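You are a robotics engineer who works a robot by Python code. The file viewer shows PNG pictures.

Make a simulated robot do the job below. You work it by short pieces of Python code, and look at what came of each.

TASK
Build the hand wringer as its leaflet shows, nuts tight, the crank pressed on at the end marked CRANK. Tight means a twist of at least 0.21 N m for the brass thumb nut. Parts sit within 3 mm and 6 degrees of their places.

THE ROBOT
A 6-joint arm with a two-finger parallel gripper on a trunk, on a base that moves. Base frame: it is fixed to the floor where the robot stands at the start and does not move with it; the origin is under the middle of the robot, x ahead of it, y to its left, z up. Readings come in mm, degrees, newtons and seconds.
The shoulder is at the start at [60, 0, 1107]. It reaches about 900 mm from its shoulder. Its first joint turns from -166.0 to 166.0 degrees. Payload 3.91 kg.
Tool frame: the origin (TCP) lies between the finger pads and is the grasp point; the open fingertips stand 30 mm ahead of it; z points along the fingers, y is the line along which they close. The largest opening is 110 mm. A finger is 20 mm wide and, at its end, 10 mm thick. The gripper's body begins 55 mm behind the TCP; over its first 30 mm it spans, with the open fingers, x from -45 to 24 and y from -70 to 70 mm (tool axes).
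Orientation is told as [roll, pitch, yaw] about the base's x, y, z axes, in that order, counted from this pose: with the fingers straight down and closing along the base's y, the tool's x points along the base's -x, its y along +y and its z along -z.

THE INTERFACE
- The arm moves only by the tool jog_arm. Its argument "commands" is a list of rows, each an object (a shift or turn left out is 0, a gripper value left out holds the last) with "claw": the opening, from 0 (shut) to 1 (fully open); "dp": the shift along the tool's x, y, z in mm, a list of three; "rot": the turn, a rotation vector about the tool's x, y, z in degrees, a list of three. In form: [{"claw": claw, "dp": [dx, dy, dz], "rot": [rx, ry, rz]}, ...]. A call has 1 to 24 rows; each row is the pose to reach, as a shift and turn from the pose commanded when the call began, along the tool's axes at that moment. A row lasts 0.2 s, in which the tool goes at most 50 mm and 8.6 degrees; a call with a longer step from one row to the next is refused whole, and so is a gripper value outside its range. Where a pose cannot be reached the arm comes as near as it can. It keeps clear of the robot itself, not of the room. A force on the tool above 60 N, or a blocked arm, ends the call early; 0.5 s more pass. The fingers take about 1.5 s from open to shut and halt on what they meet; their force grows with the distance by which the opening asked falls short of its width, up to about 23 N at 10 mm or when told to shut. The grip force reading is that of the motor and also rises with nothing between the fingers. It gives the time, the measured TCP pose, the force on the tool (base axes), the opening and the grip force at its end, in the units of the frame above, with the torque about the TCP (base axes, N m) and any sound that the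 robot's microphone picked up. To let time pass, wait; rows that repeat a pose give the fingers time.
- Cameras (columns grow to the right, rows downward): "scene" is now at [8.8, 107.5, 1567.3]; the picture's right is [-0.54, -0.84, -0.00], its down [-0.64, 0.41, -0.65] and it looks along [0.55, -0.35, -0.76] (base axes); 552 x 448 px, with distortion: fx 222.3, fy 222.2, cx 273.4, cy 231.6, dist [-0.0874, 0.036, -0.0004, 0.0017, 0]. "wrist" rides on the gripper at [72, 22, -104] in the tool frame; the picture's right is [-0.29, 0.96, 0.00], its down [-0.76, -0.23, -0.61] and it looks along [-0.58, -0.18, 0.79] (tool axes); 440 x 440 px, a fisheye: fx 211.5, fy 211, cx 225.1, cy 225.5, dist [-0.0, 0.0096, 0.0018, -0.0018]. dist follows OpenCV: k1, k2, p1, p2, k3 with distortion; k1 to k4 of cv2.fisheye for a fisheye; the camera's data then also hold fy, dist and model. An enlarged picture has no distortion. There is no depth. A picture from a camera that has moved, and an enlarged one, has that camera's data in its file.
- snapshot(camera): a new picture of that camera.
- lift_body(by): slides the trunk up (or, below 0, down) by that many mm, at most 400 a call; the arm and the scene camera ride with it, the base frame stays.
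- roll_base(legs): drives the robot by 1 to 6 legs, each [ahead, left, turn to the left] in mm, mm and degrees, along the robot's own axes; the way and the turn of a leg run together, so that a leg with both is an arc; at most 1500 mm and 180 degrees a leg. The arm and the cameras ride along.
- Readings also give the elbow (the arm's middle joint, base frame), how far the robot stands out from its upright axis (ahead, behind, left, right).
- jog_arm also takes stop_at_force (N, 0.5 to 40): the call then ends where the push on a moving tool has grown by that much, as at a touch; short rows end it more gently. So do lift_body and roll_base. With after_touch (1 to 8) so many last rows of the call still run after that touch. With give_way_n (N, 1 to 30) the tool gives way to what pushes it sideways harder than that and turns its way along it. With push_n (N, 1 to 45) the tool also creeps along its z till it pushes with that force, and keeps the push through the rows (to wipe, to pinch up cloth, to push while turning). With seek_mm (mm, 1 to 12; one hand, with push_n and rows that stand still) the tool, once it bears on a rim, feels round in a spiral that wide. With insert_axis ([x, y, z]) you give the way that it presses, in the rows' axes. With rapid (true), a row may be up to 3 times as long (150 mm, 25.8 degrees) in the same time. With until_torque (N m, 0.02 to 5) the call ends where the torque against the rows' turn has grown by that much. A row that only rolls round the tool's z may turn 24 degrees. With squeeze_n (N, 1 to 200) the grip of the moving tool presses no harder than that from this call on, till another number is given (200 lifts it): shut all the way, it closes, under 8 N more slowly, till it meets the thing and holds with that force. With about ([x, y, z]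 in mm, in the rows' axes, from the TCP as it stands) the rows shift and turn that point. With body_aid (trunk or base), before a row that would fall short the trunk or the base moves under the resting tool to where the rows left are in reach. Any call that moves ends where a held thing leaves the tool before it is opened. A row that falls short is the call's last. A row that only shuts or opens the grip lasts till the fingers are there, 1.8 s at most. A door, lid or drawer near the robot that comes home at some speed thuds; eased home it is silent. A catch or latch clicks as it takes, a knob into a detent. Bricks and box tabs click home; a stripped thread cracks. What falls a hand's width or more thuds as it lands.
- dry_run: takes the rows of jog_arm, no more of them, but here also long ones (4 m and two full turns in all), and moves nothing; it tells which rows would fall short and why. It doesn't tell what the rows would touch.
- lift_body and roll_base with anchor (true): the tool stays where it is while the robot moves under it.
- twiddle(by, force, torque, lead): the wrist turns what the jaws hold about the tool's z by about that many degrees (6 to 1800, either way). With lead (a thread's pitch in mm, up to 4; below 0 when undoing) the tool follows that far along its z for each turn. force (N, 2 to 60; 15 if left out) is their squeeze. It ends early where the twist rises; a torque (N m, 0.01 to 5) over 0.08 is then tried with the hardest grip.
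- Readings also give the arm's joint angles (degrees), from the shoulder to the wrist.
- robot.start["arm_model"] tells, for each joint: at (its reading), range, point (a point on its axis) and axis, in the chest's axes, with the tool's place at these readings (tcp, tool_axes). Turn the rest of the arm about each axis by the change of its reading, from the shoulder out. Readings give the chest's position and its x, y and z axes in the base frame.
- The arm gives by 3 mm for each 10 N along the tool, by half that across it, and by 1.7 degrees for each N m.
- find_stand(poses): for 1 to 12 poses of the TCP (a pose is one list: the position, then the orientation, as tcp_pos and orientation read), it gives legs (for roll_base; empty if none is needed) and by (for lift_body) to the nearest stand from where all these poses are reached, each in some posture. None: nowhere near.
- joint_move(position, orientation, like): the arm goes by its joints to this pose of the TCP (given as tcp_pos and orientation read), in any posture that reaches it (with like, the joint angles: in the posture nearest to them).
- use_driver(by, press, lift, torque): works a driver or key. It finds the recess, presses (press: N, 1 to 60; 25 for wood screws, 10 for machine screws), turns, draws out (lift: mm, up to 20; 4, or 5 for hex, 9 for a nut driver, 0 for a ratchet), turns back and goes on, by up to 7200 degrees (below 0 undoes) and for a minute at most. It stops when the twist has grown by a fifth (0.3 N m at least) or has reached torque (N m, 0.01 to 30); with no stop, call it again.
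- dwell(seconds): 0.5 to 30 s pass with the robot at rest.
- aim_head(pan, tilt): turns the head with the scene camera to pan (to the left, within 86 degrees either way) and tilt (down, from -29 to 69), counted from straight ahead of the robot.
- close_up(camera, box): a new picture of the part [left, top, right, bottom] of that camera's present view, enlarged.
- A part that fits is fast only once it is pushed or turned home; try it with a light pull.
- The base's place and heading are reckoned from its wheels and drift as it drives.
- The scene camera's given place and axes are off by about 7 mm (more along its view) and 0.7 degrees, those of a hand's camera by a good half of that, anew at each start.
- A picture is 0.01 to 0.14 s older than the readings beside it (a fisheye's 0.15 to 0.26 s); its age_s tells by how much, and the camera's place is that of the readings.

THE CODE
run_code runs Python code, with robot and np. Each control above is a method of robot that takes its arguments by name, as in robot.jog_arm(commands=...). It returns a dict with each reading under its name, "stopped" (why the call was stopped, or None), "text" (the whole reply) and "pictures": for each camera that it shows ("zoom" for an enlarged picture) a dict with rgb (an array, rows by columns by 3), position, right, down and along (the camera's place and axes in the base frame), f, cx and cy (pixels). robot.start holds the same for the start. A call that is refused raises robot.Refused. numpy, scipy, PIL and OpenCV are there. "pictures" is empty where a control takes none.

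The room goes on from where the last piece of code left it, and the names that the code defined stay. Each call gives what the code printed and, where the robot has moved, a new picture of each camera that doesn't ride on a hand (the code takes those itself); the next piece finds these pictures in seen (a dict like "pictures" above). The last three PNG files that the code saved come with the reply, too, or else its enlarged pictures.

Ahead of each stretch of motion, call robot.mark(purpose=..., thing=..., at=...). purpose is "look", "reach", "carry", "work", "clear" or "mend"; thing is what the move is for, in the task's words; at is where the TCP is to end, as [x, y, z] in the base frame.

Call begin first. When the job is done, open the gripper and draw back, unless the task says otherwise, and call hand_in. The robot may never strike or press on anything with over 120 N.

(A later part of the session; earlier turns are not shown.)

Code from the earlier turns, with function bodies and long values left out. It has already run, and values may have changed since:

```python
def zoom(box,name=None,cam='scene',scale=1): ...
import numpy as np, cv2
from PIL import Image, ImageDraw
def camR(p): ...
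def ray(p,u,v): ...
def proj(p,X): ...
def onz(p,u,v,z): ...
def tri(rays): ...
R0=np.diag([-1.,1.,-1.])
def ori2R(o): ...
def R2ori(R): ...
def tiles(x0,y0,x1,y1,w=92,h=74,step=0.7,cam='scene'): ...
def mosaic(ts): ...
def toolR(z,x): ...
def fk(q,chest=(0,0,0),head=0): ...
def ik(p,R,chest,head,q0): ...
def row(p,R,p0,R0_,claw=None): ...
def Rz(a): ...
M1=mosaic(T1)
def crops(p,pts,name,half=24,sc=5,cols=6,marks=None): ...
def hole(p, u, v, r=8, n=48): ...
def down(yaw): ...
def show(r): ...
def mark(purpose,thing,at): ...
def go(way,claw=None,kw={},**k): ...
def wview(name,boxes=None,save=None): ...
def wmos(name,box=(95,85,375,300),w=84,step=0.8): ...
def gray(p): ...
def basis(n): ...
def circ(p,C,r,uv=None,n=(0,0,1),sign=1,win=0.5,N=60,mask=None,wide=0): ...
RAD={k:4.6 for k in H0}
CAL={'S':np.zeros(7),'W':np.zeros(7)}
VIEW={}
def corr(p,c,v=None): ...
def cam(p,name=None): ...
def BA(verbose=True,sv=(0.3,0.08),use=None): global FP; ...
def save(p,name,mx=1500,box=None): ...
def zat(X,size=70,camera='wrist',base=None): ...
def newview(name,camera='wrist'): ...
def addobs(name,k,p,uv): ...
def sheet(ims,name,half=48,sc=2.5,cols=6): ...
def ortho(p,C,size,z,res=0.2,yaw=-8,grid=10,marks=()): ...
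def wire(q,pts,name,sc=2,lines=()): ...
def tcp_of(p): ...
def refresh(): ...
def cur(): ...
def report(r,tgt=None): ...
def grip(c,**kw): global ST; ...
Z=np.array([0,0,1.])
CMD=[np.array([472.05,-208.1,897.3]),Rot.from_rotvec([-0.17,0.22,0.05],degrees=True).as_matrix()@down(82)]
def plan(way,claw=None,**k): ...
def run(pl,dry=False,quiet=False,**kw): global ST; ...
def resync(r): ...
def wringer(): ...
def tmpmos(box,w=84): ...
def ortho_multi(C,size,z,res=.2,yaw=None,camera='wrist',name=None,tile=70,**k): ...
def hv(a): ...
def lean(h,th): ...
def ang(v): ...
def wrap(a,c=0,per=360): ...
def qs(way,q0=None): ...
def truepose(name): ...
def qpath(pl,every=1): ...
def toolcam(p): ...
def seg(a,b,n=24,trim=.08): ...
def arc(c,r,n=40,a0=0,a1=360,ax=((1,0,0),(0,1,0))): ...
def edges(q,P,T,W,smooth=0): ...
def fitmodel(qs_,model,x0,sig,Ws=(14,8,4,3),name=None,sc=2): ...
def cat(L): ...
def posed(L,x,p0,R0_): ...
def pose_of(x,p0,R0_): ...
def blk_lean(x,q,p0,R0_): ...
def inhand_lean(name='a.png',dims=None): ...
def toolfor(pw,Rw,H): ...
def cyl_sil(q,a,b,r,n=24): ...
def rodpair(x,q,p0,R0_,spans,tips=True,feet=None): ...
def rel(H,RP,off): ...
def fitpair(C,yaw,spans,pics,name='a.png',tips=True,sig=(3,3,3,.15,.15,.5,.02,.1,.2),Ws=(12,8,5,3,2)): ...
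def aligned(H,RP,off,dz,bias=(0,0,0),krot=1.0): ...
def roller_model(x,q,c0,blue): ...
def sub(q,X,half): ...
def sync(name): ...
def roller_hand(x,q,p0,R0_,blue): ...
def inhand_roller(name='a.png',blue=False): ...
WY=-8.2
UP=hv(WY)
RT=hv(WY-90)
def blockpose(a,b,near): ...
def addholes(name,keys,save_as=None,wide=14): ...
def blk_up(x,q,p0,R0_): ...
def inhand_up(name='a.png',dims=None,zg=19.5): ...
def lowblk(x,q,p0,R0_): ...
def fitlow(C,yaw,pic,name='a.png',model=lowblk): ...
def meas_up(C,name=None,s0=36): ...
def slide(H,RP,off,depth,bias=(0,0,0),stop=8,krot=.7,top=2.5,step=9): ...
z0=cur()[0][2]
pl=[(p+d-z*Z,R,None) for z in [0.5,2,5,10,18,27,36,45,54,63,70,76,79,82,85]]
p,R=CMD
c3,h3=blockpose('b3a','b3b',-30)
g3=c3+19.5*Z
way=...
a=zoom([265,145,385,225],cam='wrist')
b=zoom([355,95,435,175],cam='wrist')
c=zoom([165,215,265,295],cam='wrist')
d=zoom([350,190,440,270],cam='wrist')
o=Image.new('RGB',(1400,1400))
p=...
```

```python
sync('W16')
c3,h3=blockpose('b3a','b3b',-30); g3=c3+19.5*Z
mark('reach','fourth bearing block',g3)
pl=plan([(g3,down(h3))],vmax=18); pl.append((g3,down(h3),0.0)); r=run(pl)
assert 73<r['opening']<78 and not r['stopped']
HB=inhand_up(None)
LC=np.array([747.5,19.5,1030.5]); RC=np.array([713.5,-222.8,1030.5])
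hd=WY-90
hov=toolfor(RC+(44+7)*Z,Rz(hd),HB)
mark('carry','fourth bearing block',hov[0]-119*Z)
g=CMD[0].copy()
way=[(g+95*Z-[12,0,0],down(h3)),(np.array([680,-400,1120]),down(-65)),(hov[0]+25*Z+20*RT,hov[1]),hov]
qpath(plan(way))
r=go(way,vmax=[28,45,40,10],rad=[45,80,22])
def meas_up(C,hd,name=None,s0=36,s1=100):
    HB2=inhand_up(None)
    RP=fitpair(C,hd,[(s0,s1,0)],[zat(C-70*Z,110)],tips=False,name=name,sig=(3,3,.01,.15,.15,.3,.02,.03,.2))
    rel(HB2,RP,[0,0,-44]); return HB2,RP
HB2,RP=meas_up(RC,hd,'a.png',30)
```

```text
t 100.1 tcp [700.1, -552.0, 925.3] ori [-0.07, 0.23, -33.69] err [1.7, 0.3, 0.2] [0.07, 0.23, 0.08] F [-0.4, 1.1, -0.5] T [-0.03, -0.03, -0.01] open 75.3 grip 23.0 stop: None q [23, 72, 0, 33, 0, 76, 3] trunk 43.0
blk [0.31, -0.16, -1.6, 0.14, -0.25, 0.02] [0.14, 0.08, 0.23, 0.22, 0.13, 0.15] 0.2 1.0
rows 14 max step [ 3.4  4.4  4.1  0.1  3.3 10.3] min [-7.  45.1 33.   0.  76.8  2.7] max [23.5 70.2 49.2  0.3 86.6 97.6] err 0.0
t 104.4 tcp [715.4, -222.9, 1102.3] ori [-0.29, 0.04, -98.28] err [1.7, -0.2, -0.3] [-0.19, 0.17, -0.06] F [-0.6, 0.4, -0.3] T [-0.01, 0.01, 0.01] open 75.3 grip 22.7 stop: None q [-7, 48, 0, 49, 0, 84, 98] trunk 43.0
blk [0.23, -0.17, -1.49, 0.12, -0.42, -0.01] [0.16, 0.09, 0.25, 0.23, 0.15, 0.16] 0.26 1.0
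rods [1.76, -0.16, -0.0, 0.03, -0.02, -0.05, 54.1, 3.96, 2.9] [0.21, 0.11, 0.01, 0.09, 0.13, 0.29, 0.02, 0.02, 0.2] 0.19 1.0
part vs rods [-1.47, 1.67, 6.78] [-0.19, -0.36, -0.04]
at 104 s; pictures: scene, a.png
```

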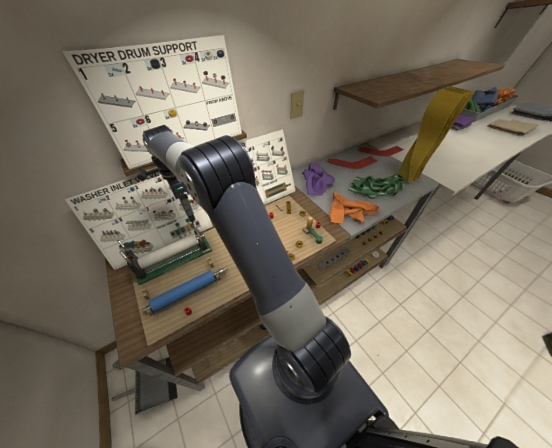

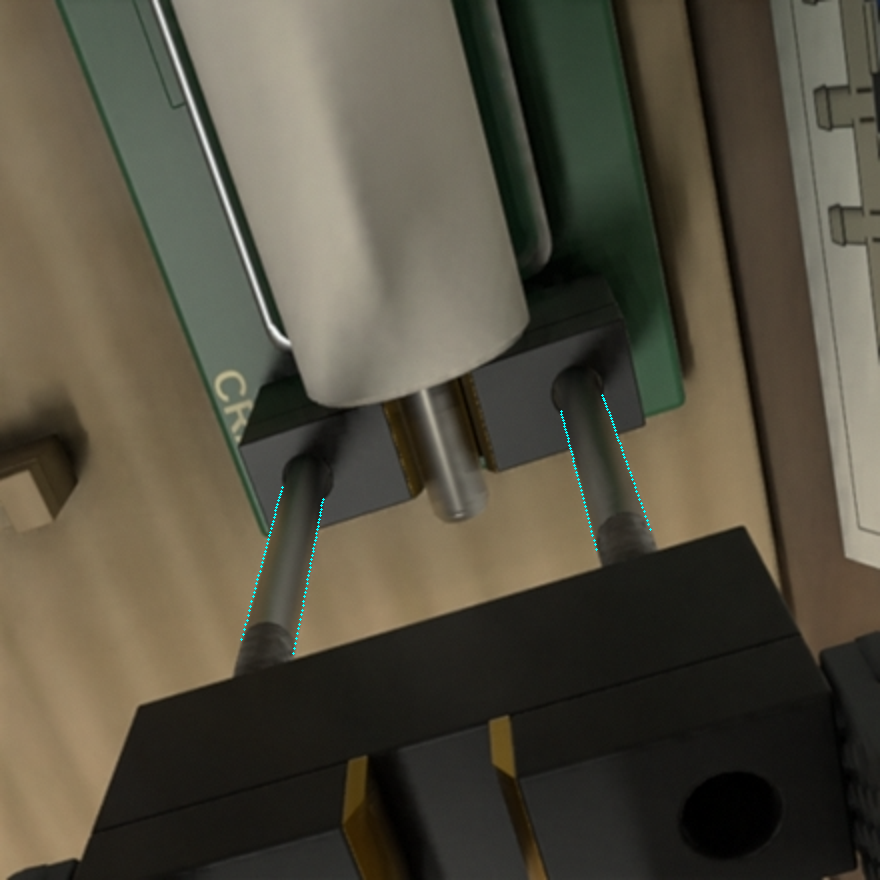

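```python
def relq(H,RP,off): return RP[1].T@(H[0]+H[1]@np.array(off,float)-RP[0])
def home_in(meas,H,RP,off,top=2.5,tol=1.0,krot=.7):
    for i in range(4):
        d=relq(H,RP,off)
        if np.hypot(*d[:2])<tol: return H,RP
        run(plan([aligned(H,RP,off,min(top,max(d[2],2.0)),krot=krot if i==0 else 0)],vmax=1.8,ease=False),quiet=True)
        H,RP=meas()
    raise RuntimeError('not aligned')
mark('carry','fourth bearing block',CMD[0]-118*Z)
HB2,RP=home_in(lambda:meas_up(RC,hd),HB2,RP,[0,0,-44])
got=slide(HB2,RP,[0,0,-44],111.5,krot=0.5,top=2,stop=10)
p=zat(RC-70*Z,70,'scene'); wire(cam(p),[],'c.png',sc=1.5)
```

```text
blk [0.23, -0.15, -1.48, 0.15, -0.41, 0.01] [0.15, 0.09, 0.24, 0.23, 0.14, 0.15] 0.24 1.0
rods [0.54, -0.45, -0.0, 0.05, -0.02, -0.06, 54.1, 3.96, 2.9] [0.21, 0.12, 0.01, 0.09, 0.13, 0.29, 0.02, 0.02, 0.2] 0.21 1.0
part vs rods [1.09, -0.87, 0.5] [-0.16, -0.29, -0.02]
blk [0.26, -0.14, -1.52, 0.11, -0.39, 0.0] [0.15, 0.09, 0.25, 0.23, 0.15, 0.15] 0.3 1.0
rods [0.02, -0.15, -0.0, 0.06, -0.03, -0.05, 54.1, 3.97, 2.9] [0.21, 0.12, 0.01, 0.09, 0.13, 0.29, 0.02, 0.02, 0.2] 0.21 1.0
part vs rods [0.64, 0.03, 4.04] [-0.19, -0.34, 0.05]
t 113.0 tcp [714.4, -223.1, 984.2] ori [-0.29, 0.49, -98.24] err [1.0, -1.2, 4.9] [-0.12, 0.4, -0.02] F [-0.7, 1.0, 0.4] T [0.0, 0.03, 0.01] open 75.3 grip 23.0 stop: stopped in row 22: the force on the tool changed by as much as was asked; the commanded pose now lies on the row's line, as far along as the tool got q [-7, 54, 0, 58, 1, 68, 97] trunk 43.0
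   > stopped in row 22: the force on the tool changed by as much as was asked; the commanded pose now lies on the row's line, as far along as the tool got
depth reached 111.3 of 111.5
at 113 s; pictures: scene, c.png
```

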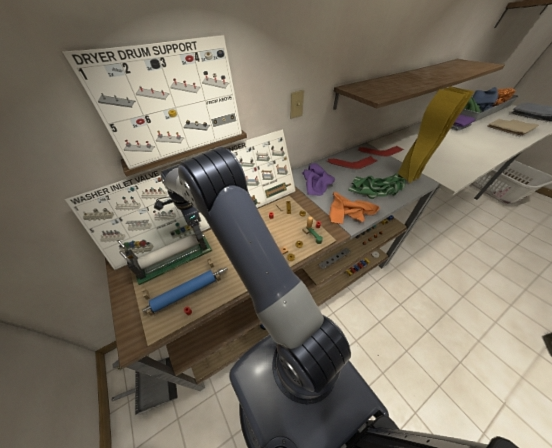

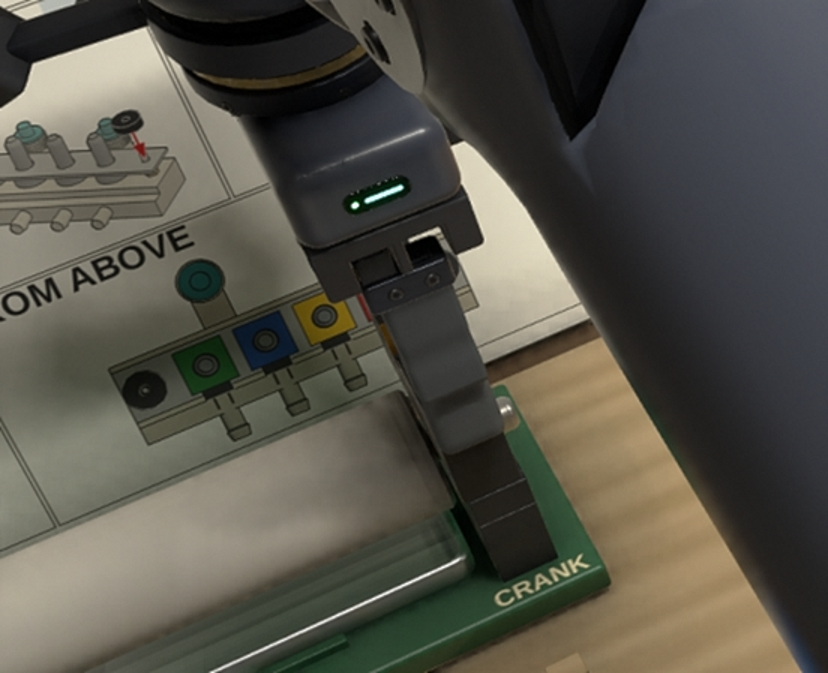

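```python
p,R=CMD
mark('clear','fourth bearing block',p+30*Z-40*RT)
r=run([(p+1*Z,R,0.81)],quiet=True); p=CMD[0].copy()
cb=np.array([563.8,-73.8,887.8]); yb=-8.15-90; gb=cb+7*RT+20*Z
mark('reach','blue roller',gb)
way=[(p+28*Z-50*RT,R),(p+35*Z-95*RT-80*UP,down(yb)),(gb+85*Z+8*UP,down(yb)),(gb+48*Z,down(yb))]
r=go(way,claw=0.53,claw_span=(.45,1),rad=[25,50,30],vmax=[24,40,40,20])
b=newview('W17'); Image.fromarray(b['rgb']).resize((660,660),Image.LANCZOS).save('b.png')
def roller_world(c,yaw,name):
    t,R=cur(); p0=R.T@(c-t); R0_=R.T@Rz(yaw+180)
    pics=[zat(t+R@(p0+R0_@[45,0,0]),130),zat(t+R@(p0+R0_@[100,0,0]),100)]
    x,sd,e,fr=fitmodel([toolcam(p) for p in pics],lambda x,q:roller_hand(x,q,p0,R0_,False),[0]*6+[22,109.3,6],[3,3,3,.001,.15,.5,.03,.01,.01],Ws=(12,8,5,3,2),name=name)
    print('roller',x.round(2).tolist(),sd.round(2).tolist(),round(e,2),round(fr,2)); return pose_of(x,p0,R0_)
RB=roller_world(cb,yb,'a.png'); t,R=cur(); print(t+R@RB[0])
I,_=ortho(cam('W2'),cb+130*RT,(90,50),888,res=.1,yaw=WY); I.save('c.png')
```

```text
t 116.0 tcp [561.7, -79.3, 953.4] ori [0.18, -0.04, -98.22] err [-1.1, 1.5, -2.4] [-0.07, -0.17, -0.07] F [-0.3, -0.7, 0.0] T [-0.02, 0.0, 0.01] open 58.5 grip 0.1 stop: None q [-26, 40, 0, 91, 0, 49, 116] trunk 43.0
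roller [1.22, 0.94, -3.95, 0.0, 0.03, -0.04, 22.0, 109.3, 6.0] [0.1, 0.1, 0.36, 0.0, 0.14, 0.08, 0.03, 0.01, 0.01] 0.0 1.0
[563.  -72.5 883.9]
at 116 s; pictures: scene, b.png, a.png, c.png
```

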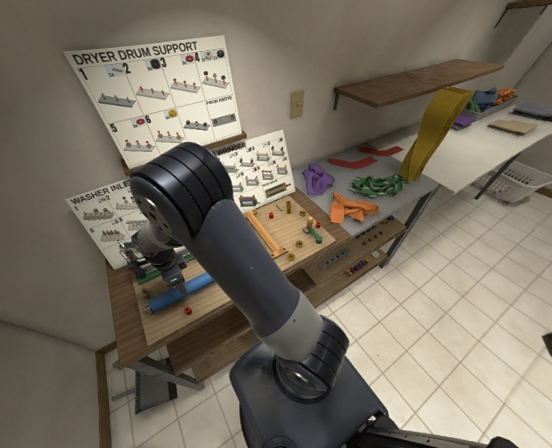

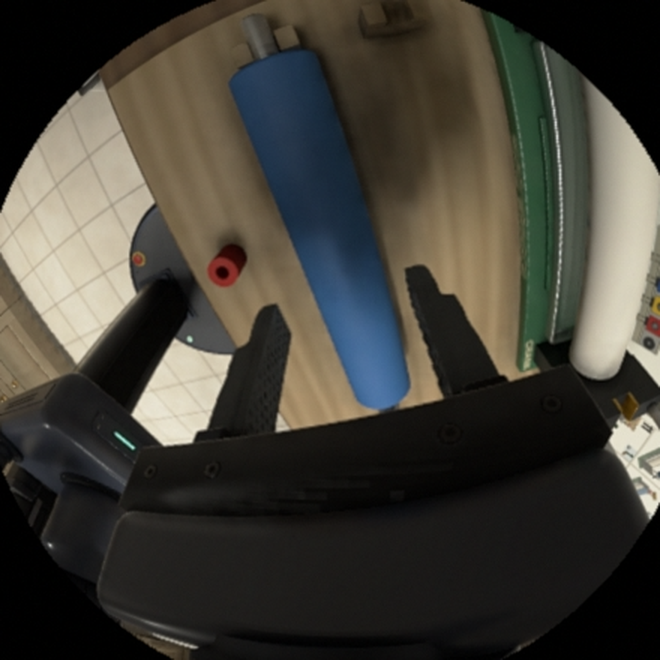

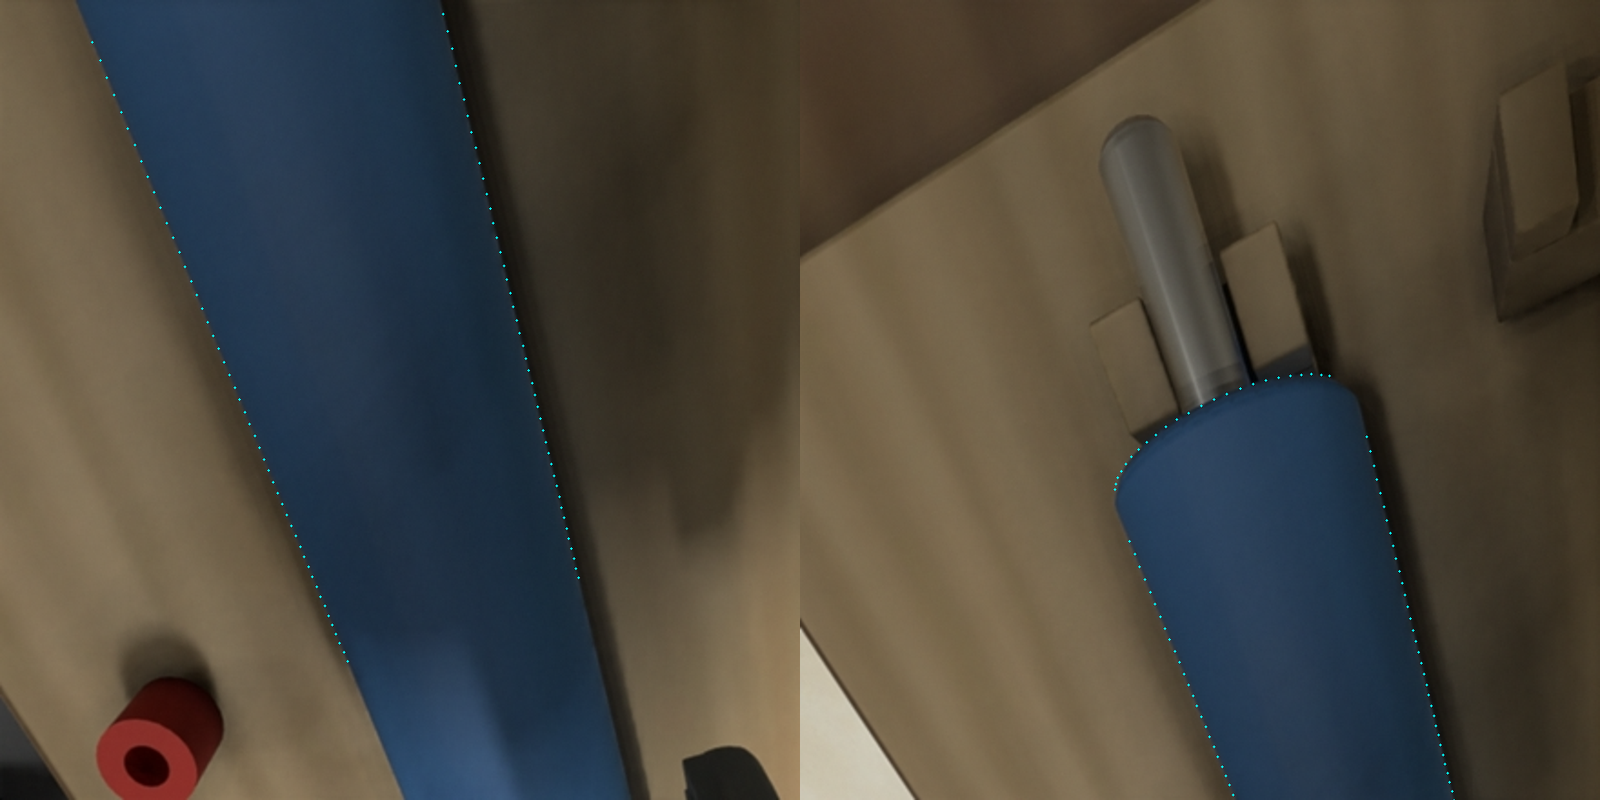

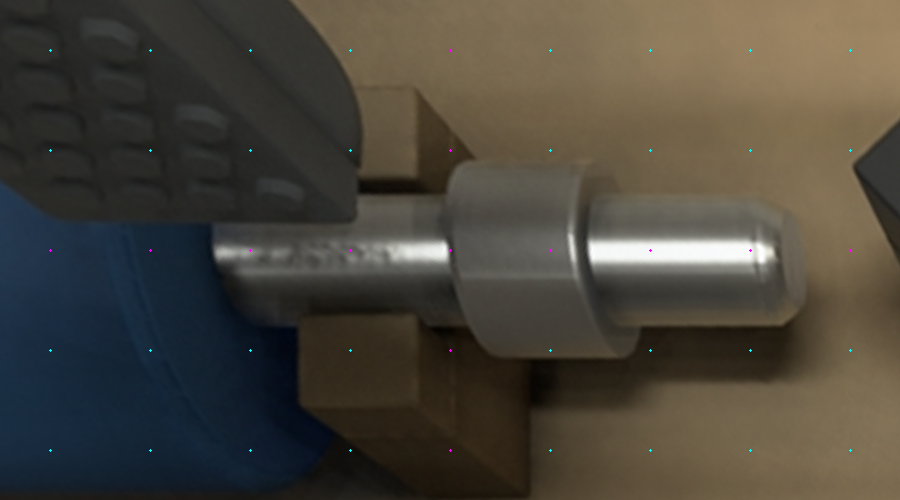

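```python
def cmd_of(pt,Rt): return CMD[0]+CMD[1]@pt,CMD[1]@Rt
Ht=(np.array([7,0,19.5]),np.diag([1.,-1,-1]))
tg=cmd_of(*toolfor(*RB,Ht)); print(tg[0])
mark('reach','blue roller',tg[0])
pl=plan([tg],vmax=18); pl.append((*tg,0.0)); r=run(pl)
assert 40<r['opening']<46 and not r['stopped']
def inhand_roller(name='a.png',x0=0):
    p0=np.array([x0,0,20.]); R0_=np.diag([1.,-1,-1]); t,R=cur()
    pics=[zat(t+R@(p0+[45,0,0]),130),zat(t+R@(p0+[100,0,0]),110)]
    x,sd,e,fr=fitmodel([toolcam(p) for p in pics],lambda x,q:roller_hand(x,q,p0,R0_,False),[0]*6+[22,109.3,6],[3,.7,3,.001,1,1,.03,.01,.01],Ws=(16,10,5,3,2),name=name)
    print('roller',x.round(2).tolist(),sd.round(2).tolist(),round(e,2),round(fr,2)); return pose_of(x,p0,R0_)
HR=inhand_roller(None,7)
WC2=np.array([730.6,-101.8,0]); Rw=down(WY-90); p=CMD[0].copy(); q=WC2+HR[0][0]*RT
mark('carry','blue roller',q+976.5*Z)
way=[(p+60*Z,Rw),(p+180*Z+50*UP,Rw),(q+1090*Z,Rw),(q+1013*Z,Rw)]
r=go(way,rad=[20,60,40],vmax=[25,42,36,24])
b=newview('W18'); Image.fromarray(b['rgb']).resize((660,660),Image.LANCZOS).save('b.png')
HR=inhand_roller(None,7)
t,R=cur(); cr=t+R@HR[0]; print(cr)
ortho_multi(cr-100*RT,(110,110),963.5,res=.12,marks=[cr-121.7*RT+27*UP,cr-121.7*RT-27*UP]).save('a.png')
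p=zat(RC-60*Z,60,'scene'); wire(cam(p),[],'c.png',sc=1.5)
```

```text
[563.  -80.8 905.8]
t 118.3 tcp [562.4, -79.0, 903.6] ori [-0.14, -0.01, -98.25] err [-0.6, 1.8, -2.2] [-0.03, -0.04, -0.13] F [-3.3, 1.3, -0.3] T [-0.08, 0.06, -0.01] open 43.8 grip 22.9 stop: None q [-25, 47, 0, 91, 0, 42, 116] trunk 43.0
roller [0.26, -0.02, 3.91, 0.0, 0.03, 0.01, 22.0, 109.3, 6.0] [0.1, 0.1, 0.36, 0.0, 0.3, 0.09, 0.03, 0.01, 0.01] 0.01 1.0
t 121.3 tcp [729.3, -107.2, 1012.0] ori [0.34, -0.15, -98.26] err [-0.3, 1.8, -1.0] [-0.2, -0.31, -0.06] F [-0.5, -0.8, -7.3] T [-0.02, 0.0, 0.0] open 43.4 grip 22.3 stop: None q [-18, 56, 0, 49, 0, 75, 109] trunk 43.0
roller [-1.78, -1.74, 8.06, -0.0, -0.2, 0.01, 22.01, 109.3, 6.0] [0.1, 0.11, 0.36, 0.0, 0.31, 0.1, 0.03, 0.01, 0.01] 0.19 1.0
[ 731.8 -102.3 1000. ]
at 121 s; pictures: scene, b.png, a.png, c.png
```

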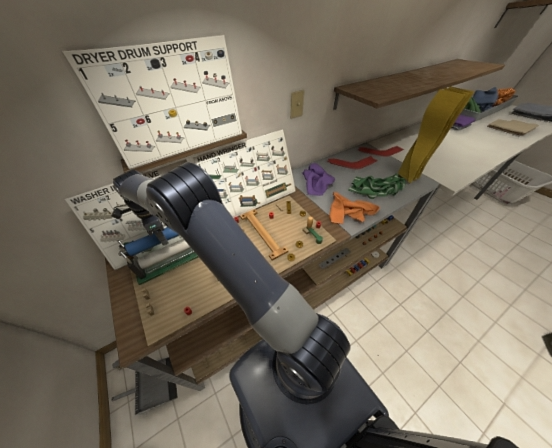

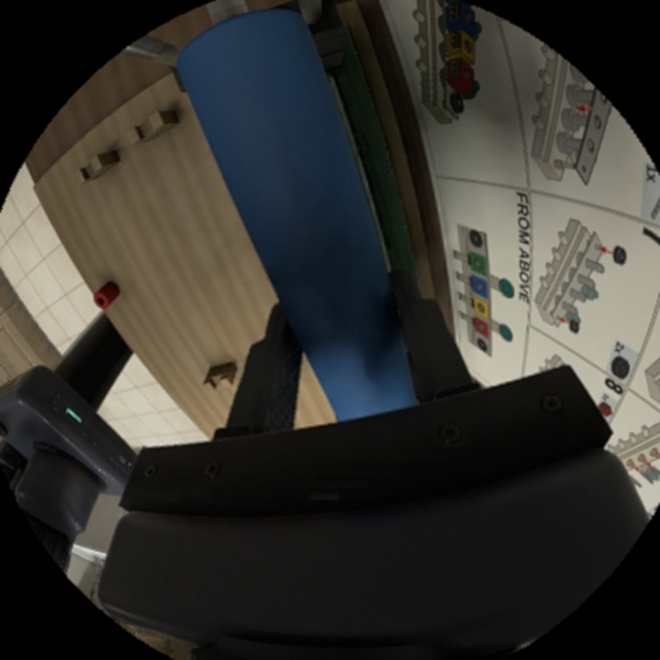

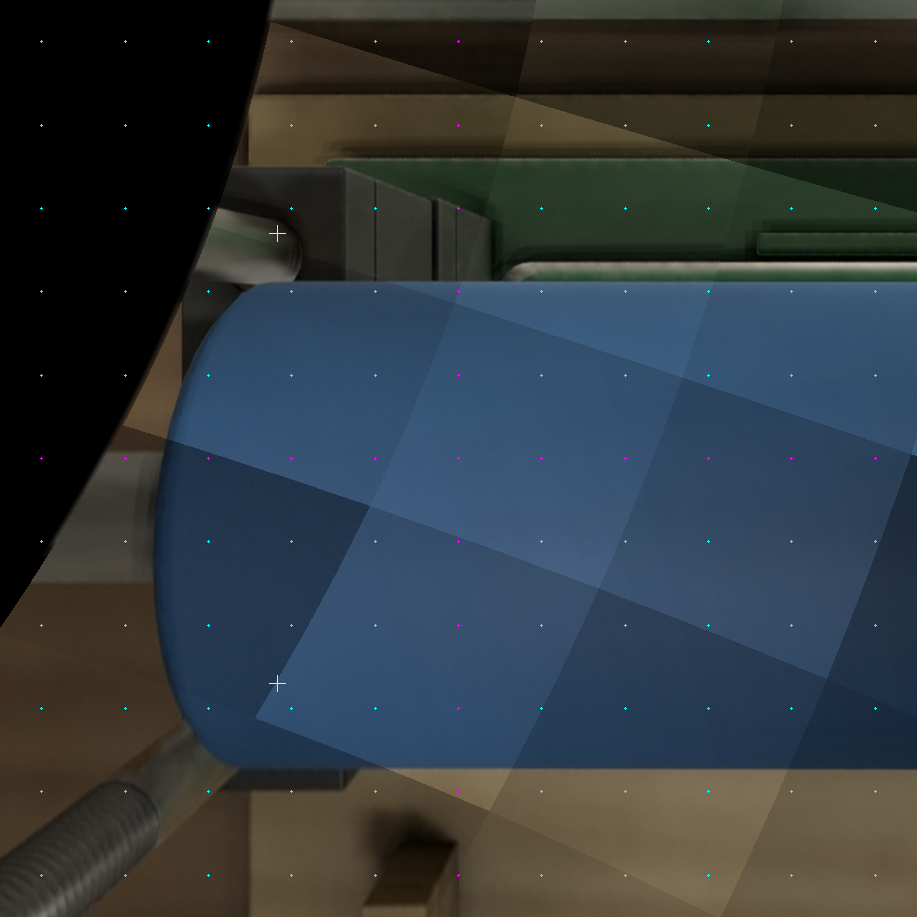

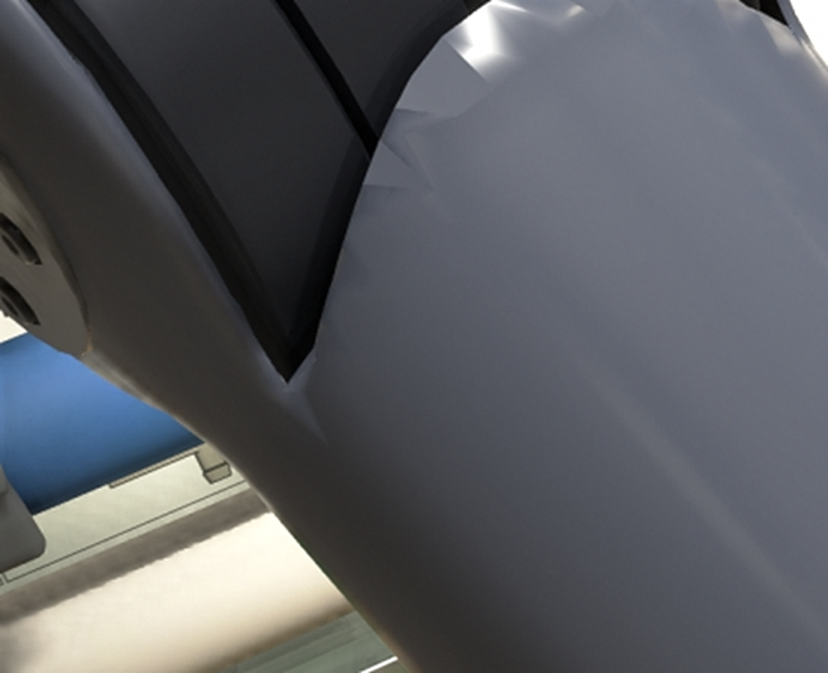

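```python
def inhand_roller(name='a.png',x0=0,z0=20,Ws=(16,10,5,3,2)):
    p0=np.array([x0,0,z0]); R0_=np.diag([1.,-1,-1]); t,R=cur()
    pics=[zat(t+R@(p0+[45,0,0]),130),zat(t+R@(p0+[100,0,0]),110)]
    x,sd,e,fr=fitmodel([toolcam(p) for p in pics],lambda x,q:roller_hand(x,q,p0,R0_,False),[0]*6+[22,109.3,6],[3,.2,3,.001,1,1,.03,.01,.01],Ws=Ws,name=name)
    print('roller',x.round(2).tolist(),sd.round(2).tolist(),round(e,2),round(fr,2)); return pose_of(x,p0,R0_)
HR=inhand_roller('a.png',7.2,16.5,(6,4,3,2)); print(HR[0])
t,R=cur(); cr=t+R@HR[0]; print(cr)
```

```text
roller [0.18, -0.01, 0.22, -0.0, -0.02, 0.01, 22.0, 109.3, 6.0] [0.1, 0.09, 0.35, 0.0, 0.29, 0.09, 0.03, 0.01, 0.01] 0.01 1.0
[ 7.4  0.  16.3]
[730.5 -99.9 995.7]
at 121 s; pictures: a.png
```

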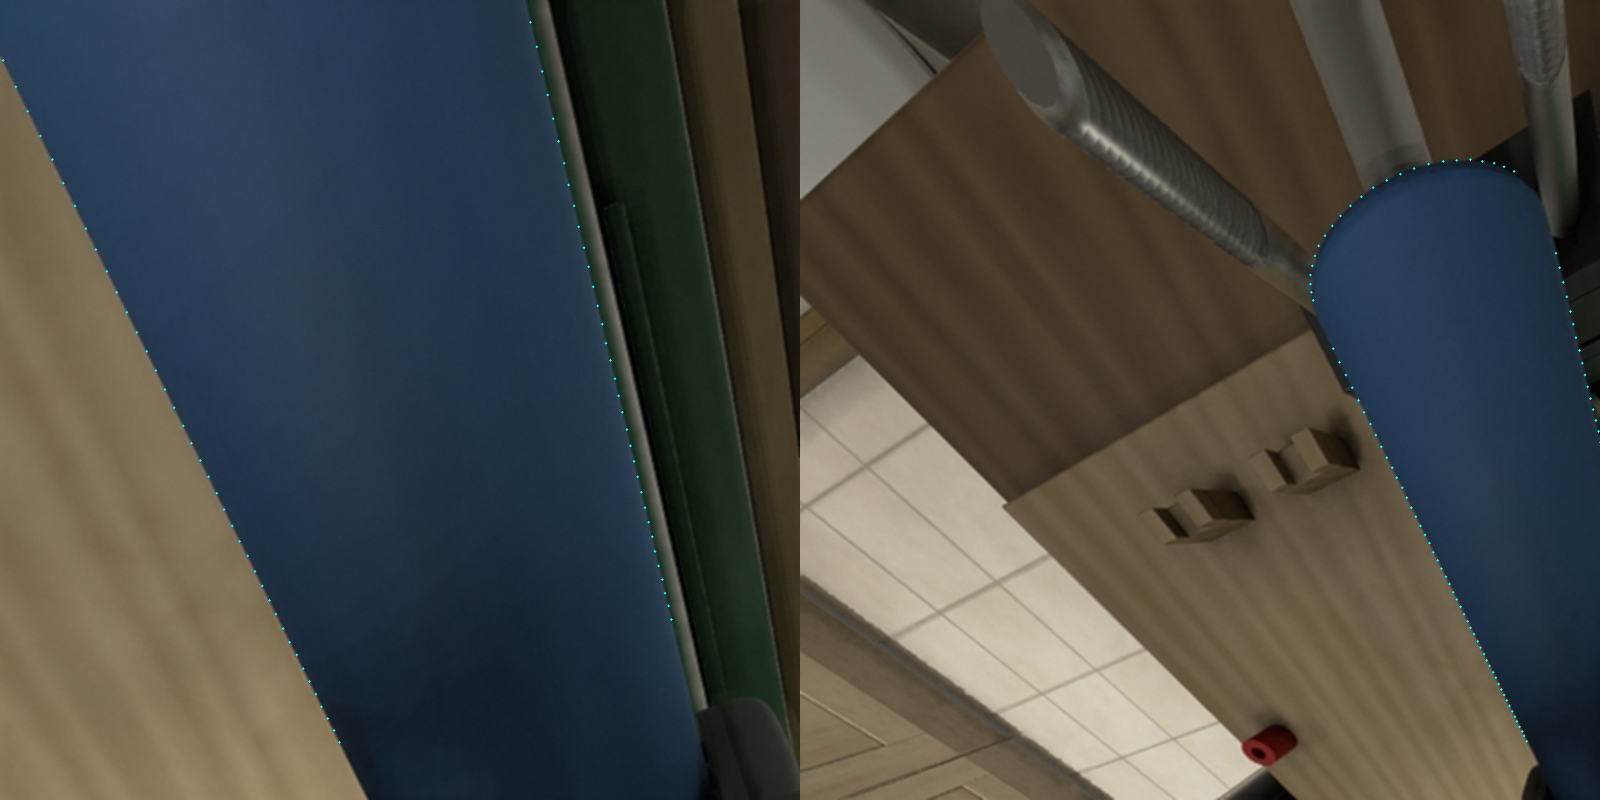

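```python
p,R=CMD; p1=p-1.1*UP-0.4*RT; z0=cur()[0][2]
r=run(plan([(p1-4*Z,R),(p1-34*Z,R),(p1-48*Z,R)],vmax=[3,5,2.5],rad=1,ease=False),stop_at_force=8)
print('travel',z0-cur()[0][2])
t,R=cur(); cr=t+R@HR[0]; print(cr)
ortho_multi(cr-100*RT,(110,110),963.5,res=.14,marks=[cr-121.7*RT+27*UP,cr-121.7*RT-27*UP]).save('a.png')
p=zat(WC2+940*Z-60*RT,92,'scene'); wire(cam(p),[],'c.png',sc=1.5)
```

```text
t 124.3 tcp [728.3, -108.0, 972.1] ori [0.39, 0.03, -98.08] err [-0.3, 0.5, 7.1] [-0.03, -0.39, 0.12] F [0.1, 0.1, -6.0] T [-0.18, 0.02, -0.11] open 43.8 grip 22.6 stop: stopped in row 12: the force on the tool changed by as much as was asked; the commanded pose now lies on the row's line, as far along as the tool got q [-18, 58, 0, 52, 0, 70, 109] trunk 43.0
   > stopped in row 12: the force on the tool changed by as much as was asked; the commanded pose now lies on the row's line, as far along as the tool got
travel 39.845011399977466
[ 729.4 -100.7  955.8]
at 124 s; pictures: scene, a.png, c.png
```

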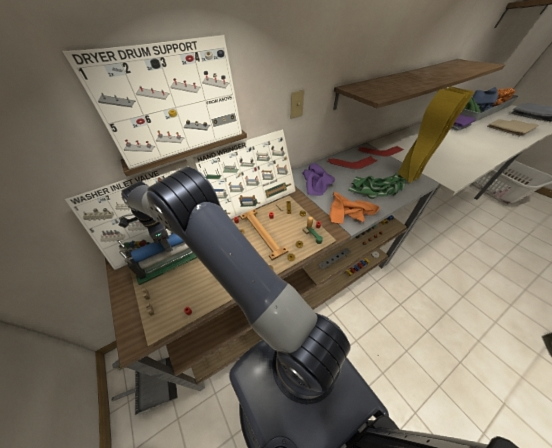

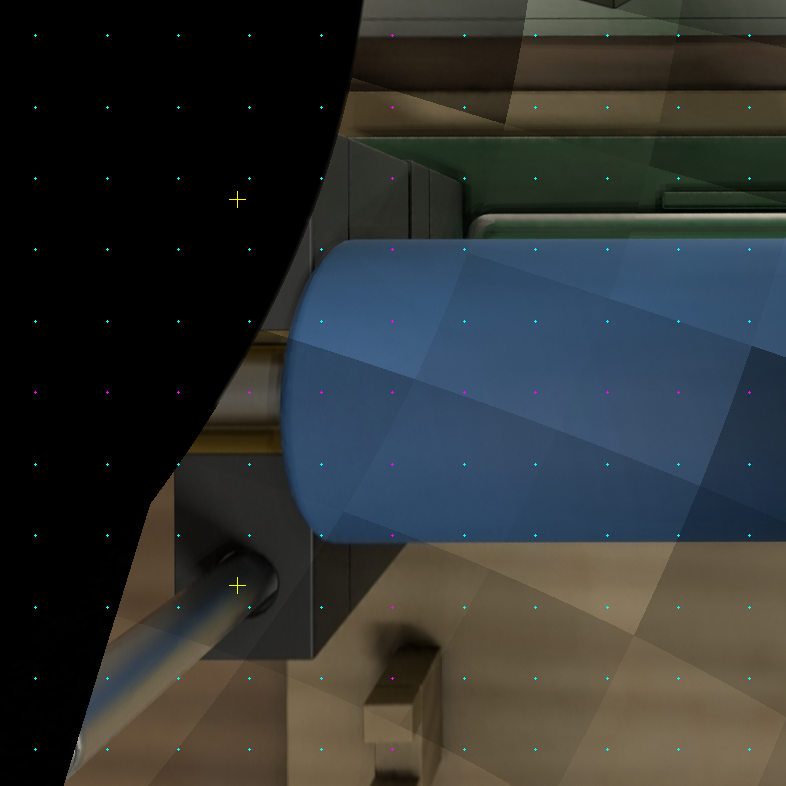

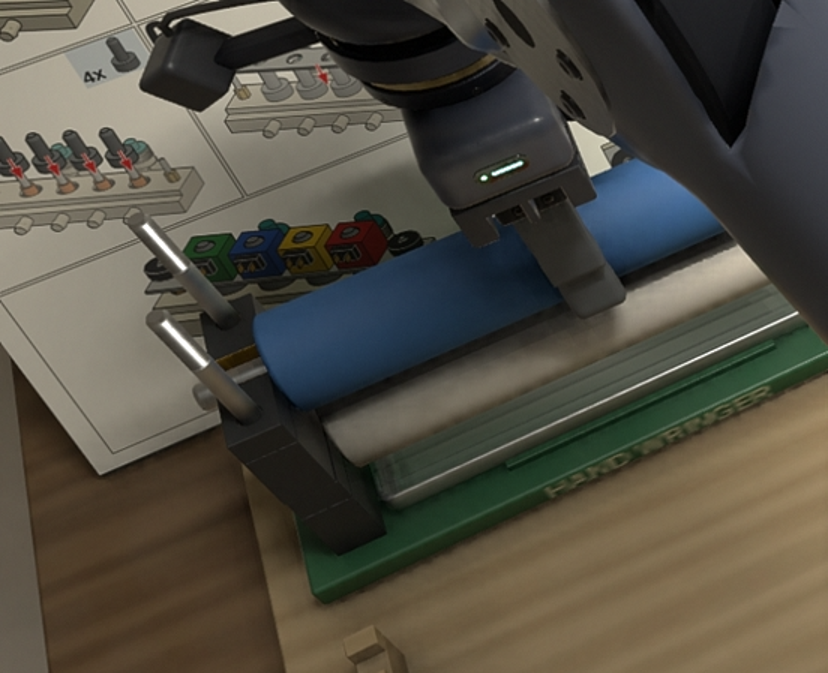

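```python
p,R=CMD
mark('clear','blue roller',p+60*Z)
r=run([(p,R,0.53)],quiet=True); p=CMD[0].copy()
cc,hc=blockpose('c1a','c1b',-130); gc=cc+21.5*Z; print(cc,hc)
mark('reach','first brass cap',gc)
way=[(p+58*Z,R),(p+62*Z-110*UP+40*RT,down(-102)),(gc+115*Z+[-15,35,0],down(hc+4)),(gc+36*Z,down(hc))]
r=go(way,claw=0.82,claw_span=(.35,1),rad=[30,70,50],vmax=[28,42,45,26])
b=newview('W19'); Image.fromarray(b['rgb']).resize((660,660),Image.LANCZOS).save('b.png')
RAD.update({k:4.8 for k in ('c1a','c1b','c2a','c2b')}); RAD.update({k:5.0 for k in ('barA','barB','barC','barD')}); RAD.update({k:4.5 for k in ('r1','r2','r3','r4')})
addholes('W19',['c1a','c1b','r2','barC','barD','barA','r3','nD'],wide=25)
sd=BA(sv=(1.2,0.15),verbose=False); print(VIEW['W19'].round(2).tolist(),truepose('W19')[0]-CMD[0])
def cap_model(x,q,p0,R0_,ends=True):
    L,Wd,H,S,rh=x[6:11]; l,w=L/2,Wd/2
    E=[seg((-w,-l,-H),(-w,l,-H),40,.14),seg((w,-l,0),(w,l,0),40,.14),arc((0,S/2,0),rh),arc((0,-S/2,0),rh)]
    if ends: E+=[seg((-w,l,0),(w,l,0),14),seg((-w,-l,0),(w,-l,0),14)]
    return posed(E,x,p0,R0_)
t,R=cur(); p0=R.T@(cc-t); R0_=R.T@Rz(hc)
x,sd,e,fr=fitmodel(toolcam(zat(cc,130)),lambda x,q:cap_model(x,q,p0,R0_),[0]*6+[76,19,10.5,54.1,4.8],[3,3,3,.1,.1,1,1,1.5,1.5,.01,.3],Ws=(12,8,5,3,2),name='a.png')
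print(x.round(2).tolist(),sd.round(2).tolist(),e,fr); CP=pose_of(x,p0,R0_); CD=list(x[6:])
```

```text
[ 642.5 -363.6  873.3] -130.28103171976784
t 128.2 tcp [640.8, -362.8, 932.1] ori [-0.18, -0.23, -130.27] err [-1.6, 0.8, 1.3] [-0.06, 0.29, 0.01] F [0.6, -0.4, 0.0] T [0.0, -0.01, -0.03] open 90.7 grip 0.0 stop: None q [8, 52, 0, 73, 0, 55, 114] trunk 43.0
c1a [3.0, 4.0] r5.02 e0.18; c1b [5.0, 3.0] r5.04 e0.34; r2 [8.0, 1.0] r4.58 e0.08; barC [7.0, 3.0] r5.07 e0.30; barD [7.0, 4.0] r5.05 e0.39; barA BAD [37.0, 4.0] r5.02 e1.33; r3 BAD [-15.0, -12.0] r3.59 e1.21; nD BAD [-16.0, -8.0] r3.64 e0.73
[-0.14, 0.22, -0.93, 0.08, 0.02, 0.03] [-1.8  1.   0.4]
[0.4, 0.31, 0.36, 0.0, 0.01, -0.04, 75.21, 19.0, 12.52, 54.1, 4.84] [0.16, 0.05, 0.31, 0.1, 0.1, 0.1, 0.19, 0.17, 0.36, 0.01, 0.04] 0.028599661921815775 1.0
at 128 s; pictures: scene, b.png, a.png
```

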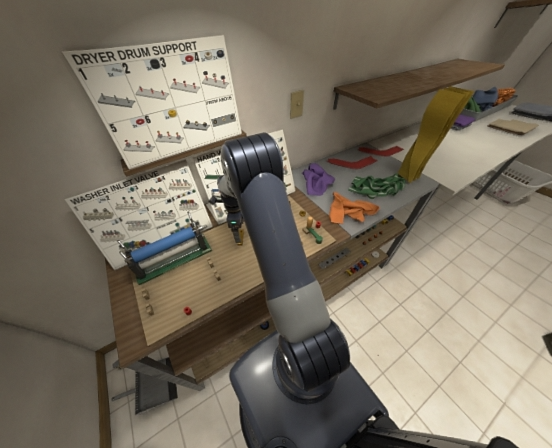

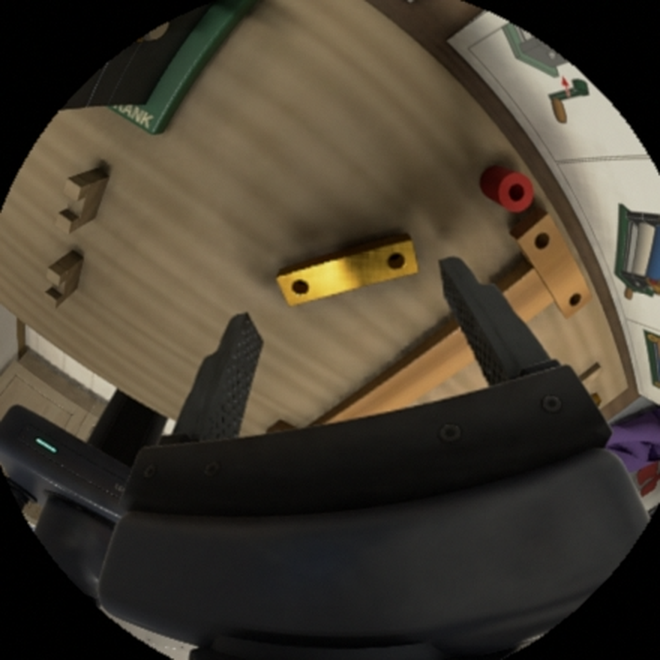

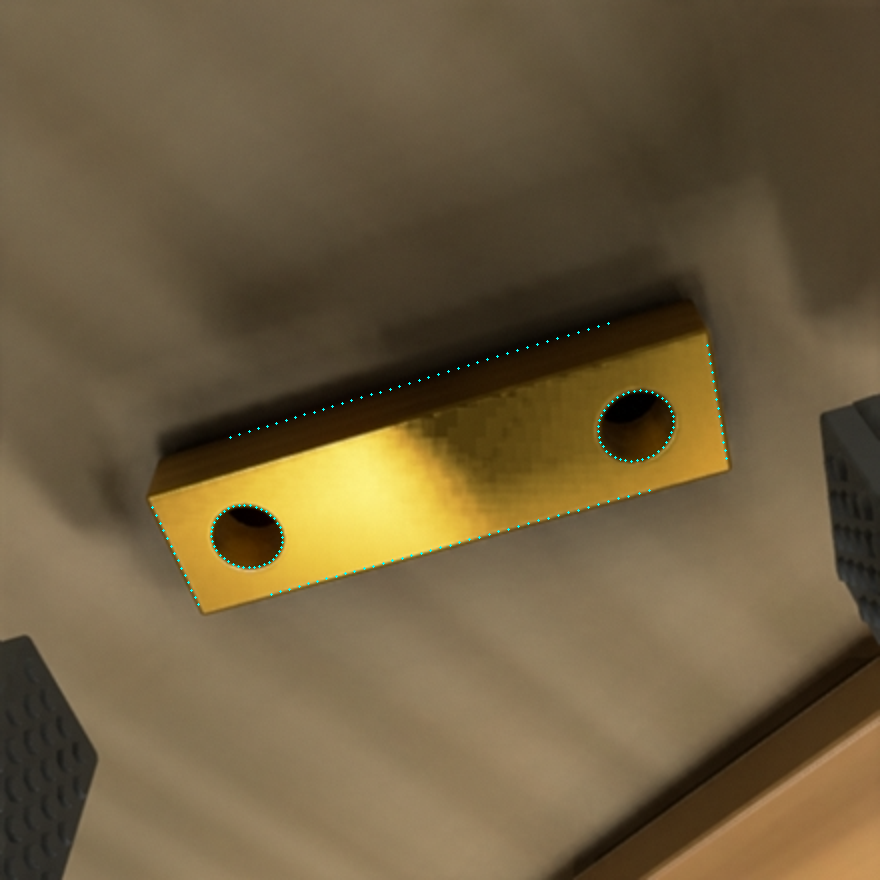

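```python
CD=[75.3,19.2,12.2,54.1,4.85]
def inhand_cap(name=None,H=None):
    p0,R0_=H if H is not None else (np.array([0,0,21.]),R0.T)
    t,R=cur(); q=toolcam(zat(t+R@p0,150))
    x,sd,e,fr=fitmodel(q,lambda x,q:cap_model(x,q,p0,R0_,False),[0]*6+CD,[2,.5,2,.5,1,.7,.01,.2,.01,.01,.1],Ws=(12,8,5,3,2) if H is None else (5,3,2),name=name)
    print('cap',pose_of(x,p0,R0_)[0].round(2).tolist(),x[3:6].round(2).tolist(),sd[:6].round(2).tolist(),round(e,2),round(fr,2)); return pose_of(x,p0,R0_)
def pick_cap(CP,thing):
    tg=cmd_of(*toolfor(*CP,(np.array([0,0,21.]),R0.T)))
    mark('reach',thing,tg[0])
    pl=plan([tg],vmax=14); pl.append((*tg,0.0)); r=run(pl)
    assert 73<r['opening']<78 and not r['stopped']
    return inhand_cap()
HC=pick_cap(CP,'first brass cap')
hd=WY-90
hov=toolfor(LC+(12+7)*Z,Rz(hd),HC)
mark('carry','first brass cap',hov[0]-74*Z)
g=CMD[0].copy()
way=[(g+90*Z,CMD[1]),(np.array([630,-280,1085]),down(-115)),(hov[0]+22*Z-20*UP+30*RT,hov[1]),hov]
qpath(plan(way))
r=go(way,vmax=[30,45,45,10],rad=[45,80,25])
def meas_cap(C,hd,H,name=None):
    H2=inhand_cap(name and 'a.png',H)
    RP=fitpair(C,hd,[(15,24,-.05),(28,58,0)],[zat(C-35*Z,120)],tips=False,name=name,sig=(3,3,.01,.12,.12,.3,.02,.03,.2))
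    rel(H2,RP,[0,0,-12]); return H2,RP
HC2,RP=meas_cap(LC,hd,HC,'b.png')
```

```text
t 130.7 tcp [642.3, -364.1, 893.5] ori [0.18, 0.11, -130.34] err [-2.0, 0.8, 0.1] [-0.1, 0.09, -0.01] F [-0.1, 0.4, -0.1] T [0.0, 0.01, 0.0] open 76.0 grip 22.7 stop: None q [8, 56, 0, 73, 0, 50, 114] trunk 43.0
cap [0.43, -0.07, 20.77] [-0.0, 0.05, 0.05] [0.17, 0.07, 0.26, 0.4, 0.5, 0.26] 0.18 1.0
rows 15 max step [4.3 5.6 9.3 0.1 4.6 2.3] min [-28.7  36.4  20.9  -0.   53.2 108.3] max [  8.6  65.5  72.6   0.2  93.6 119.4] err 0.0
t 134.6 tcp [747.3, 18.8, 1069.6] ori [-0.34, -0.31, -98.4] err [-0.2, -0.3, -0.7] [-0.2, 0.38, -0.16] F [-0.3, -1.1, -1.2] T [0.02, 0.0, 0.01] open 76.0 grip 22.9 stop: None q [-29, 65, 0, 21, 0, 94, 120] trunk 43.0
cap [0.31, -0.18, 20.98] [-0.07, -0.43, -0.06] [0.17, 0.07, 0.26, 0.4, 0.49, 0.26] 0.18 1.0
rods [0.93, 1.38, 0.0, -0.05, -0.01, 0.02, 54.1, 3.98, 2.9] [0.16, 0.07, 0.01, 0.1, 0.12, 0.29, 0.02, 0.02, 0.2] 0.21 1.0
part vs rods [-0.28, -1.91, 6.14] [-0.37, -0.67, -0.24]
at 135 s; pictures: scene, a.png, b.png
```

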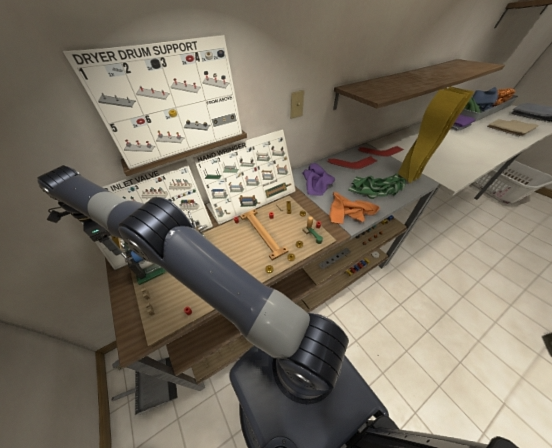

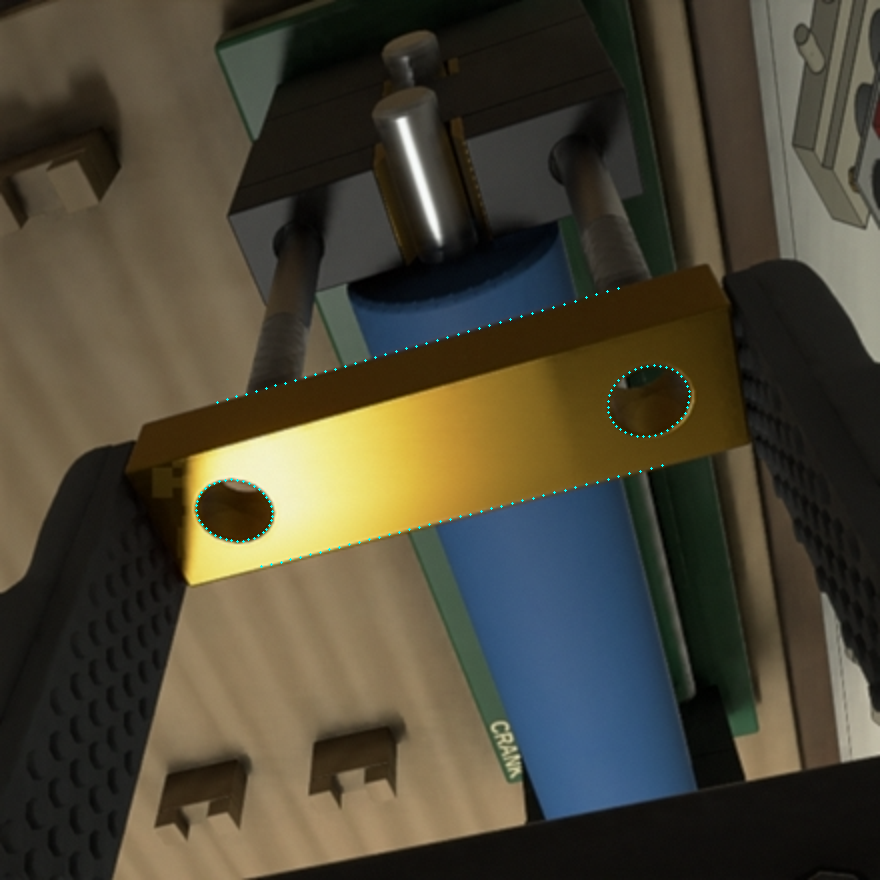

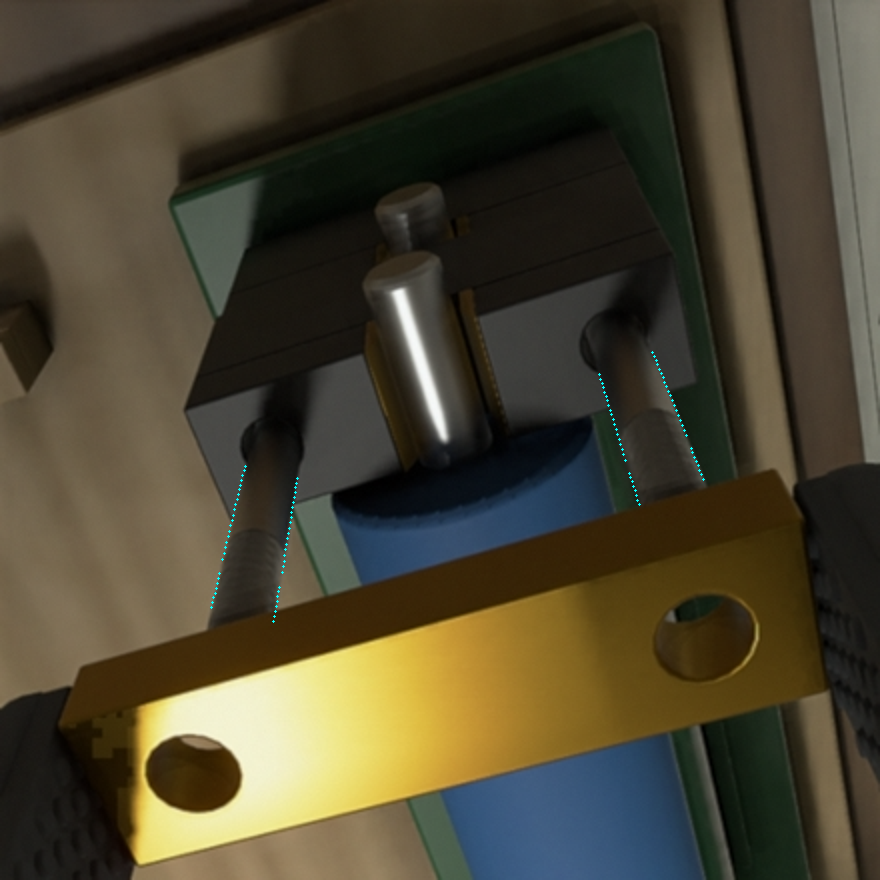

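```python
got=slide(HC2,RP,[0,0,-12],67.5,krot=0.5,top=2,stop=7)
b=newview('W20'); Image.fromarray(b['rgb']).resize((660,660),Image.LANCZOS).save('b.png')
```

```text
t 138.2 tcp [749.0, 19.1, 1032.9] ori [0.06, 0.06, -98.45] err [-0.7, 0.5, 41.3] [-0.2, 0.16, -0.32] F [-3.0, -0.8, 1.1] T [-0.03, 0.03, 0.03] open 76.0 grip 23.4 stop: stopped in row 13: the force on the tool changed by as much as was asked; the commanded pose now lies on the row's line, as far along as the tool got q [-29, 66, 0, 26, 0, 88, 120] trunk 43.0
   > stopped in row 13: the force on the tool changed by as much as was asked; the commanded pose now lies on the row's line, as far along as the tool got
depth reached 30.6 of 67.5
at 138 s; pictures: scene, b.png
```

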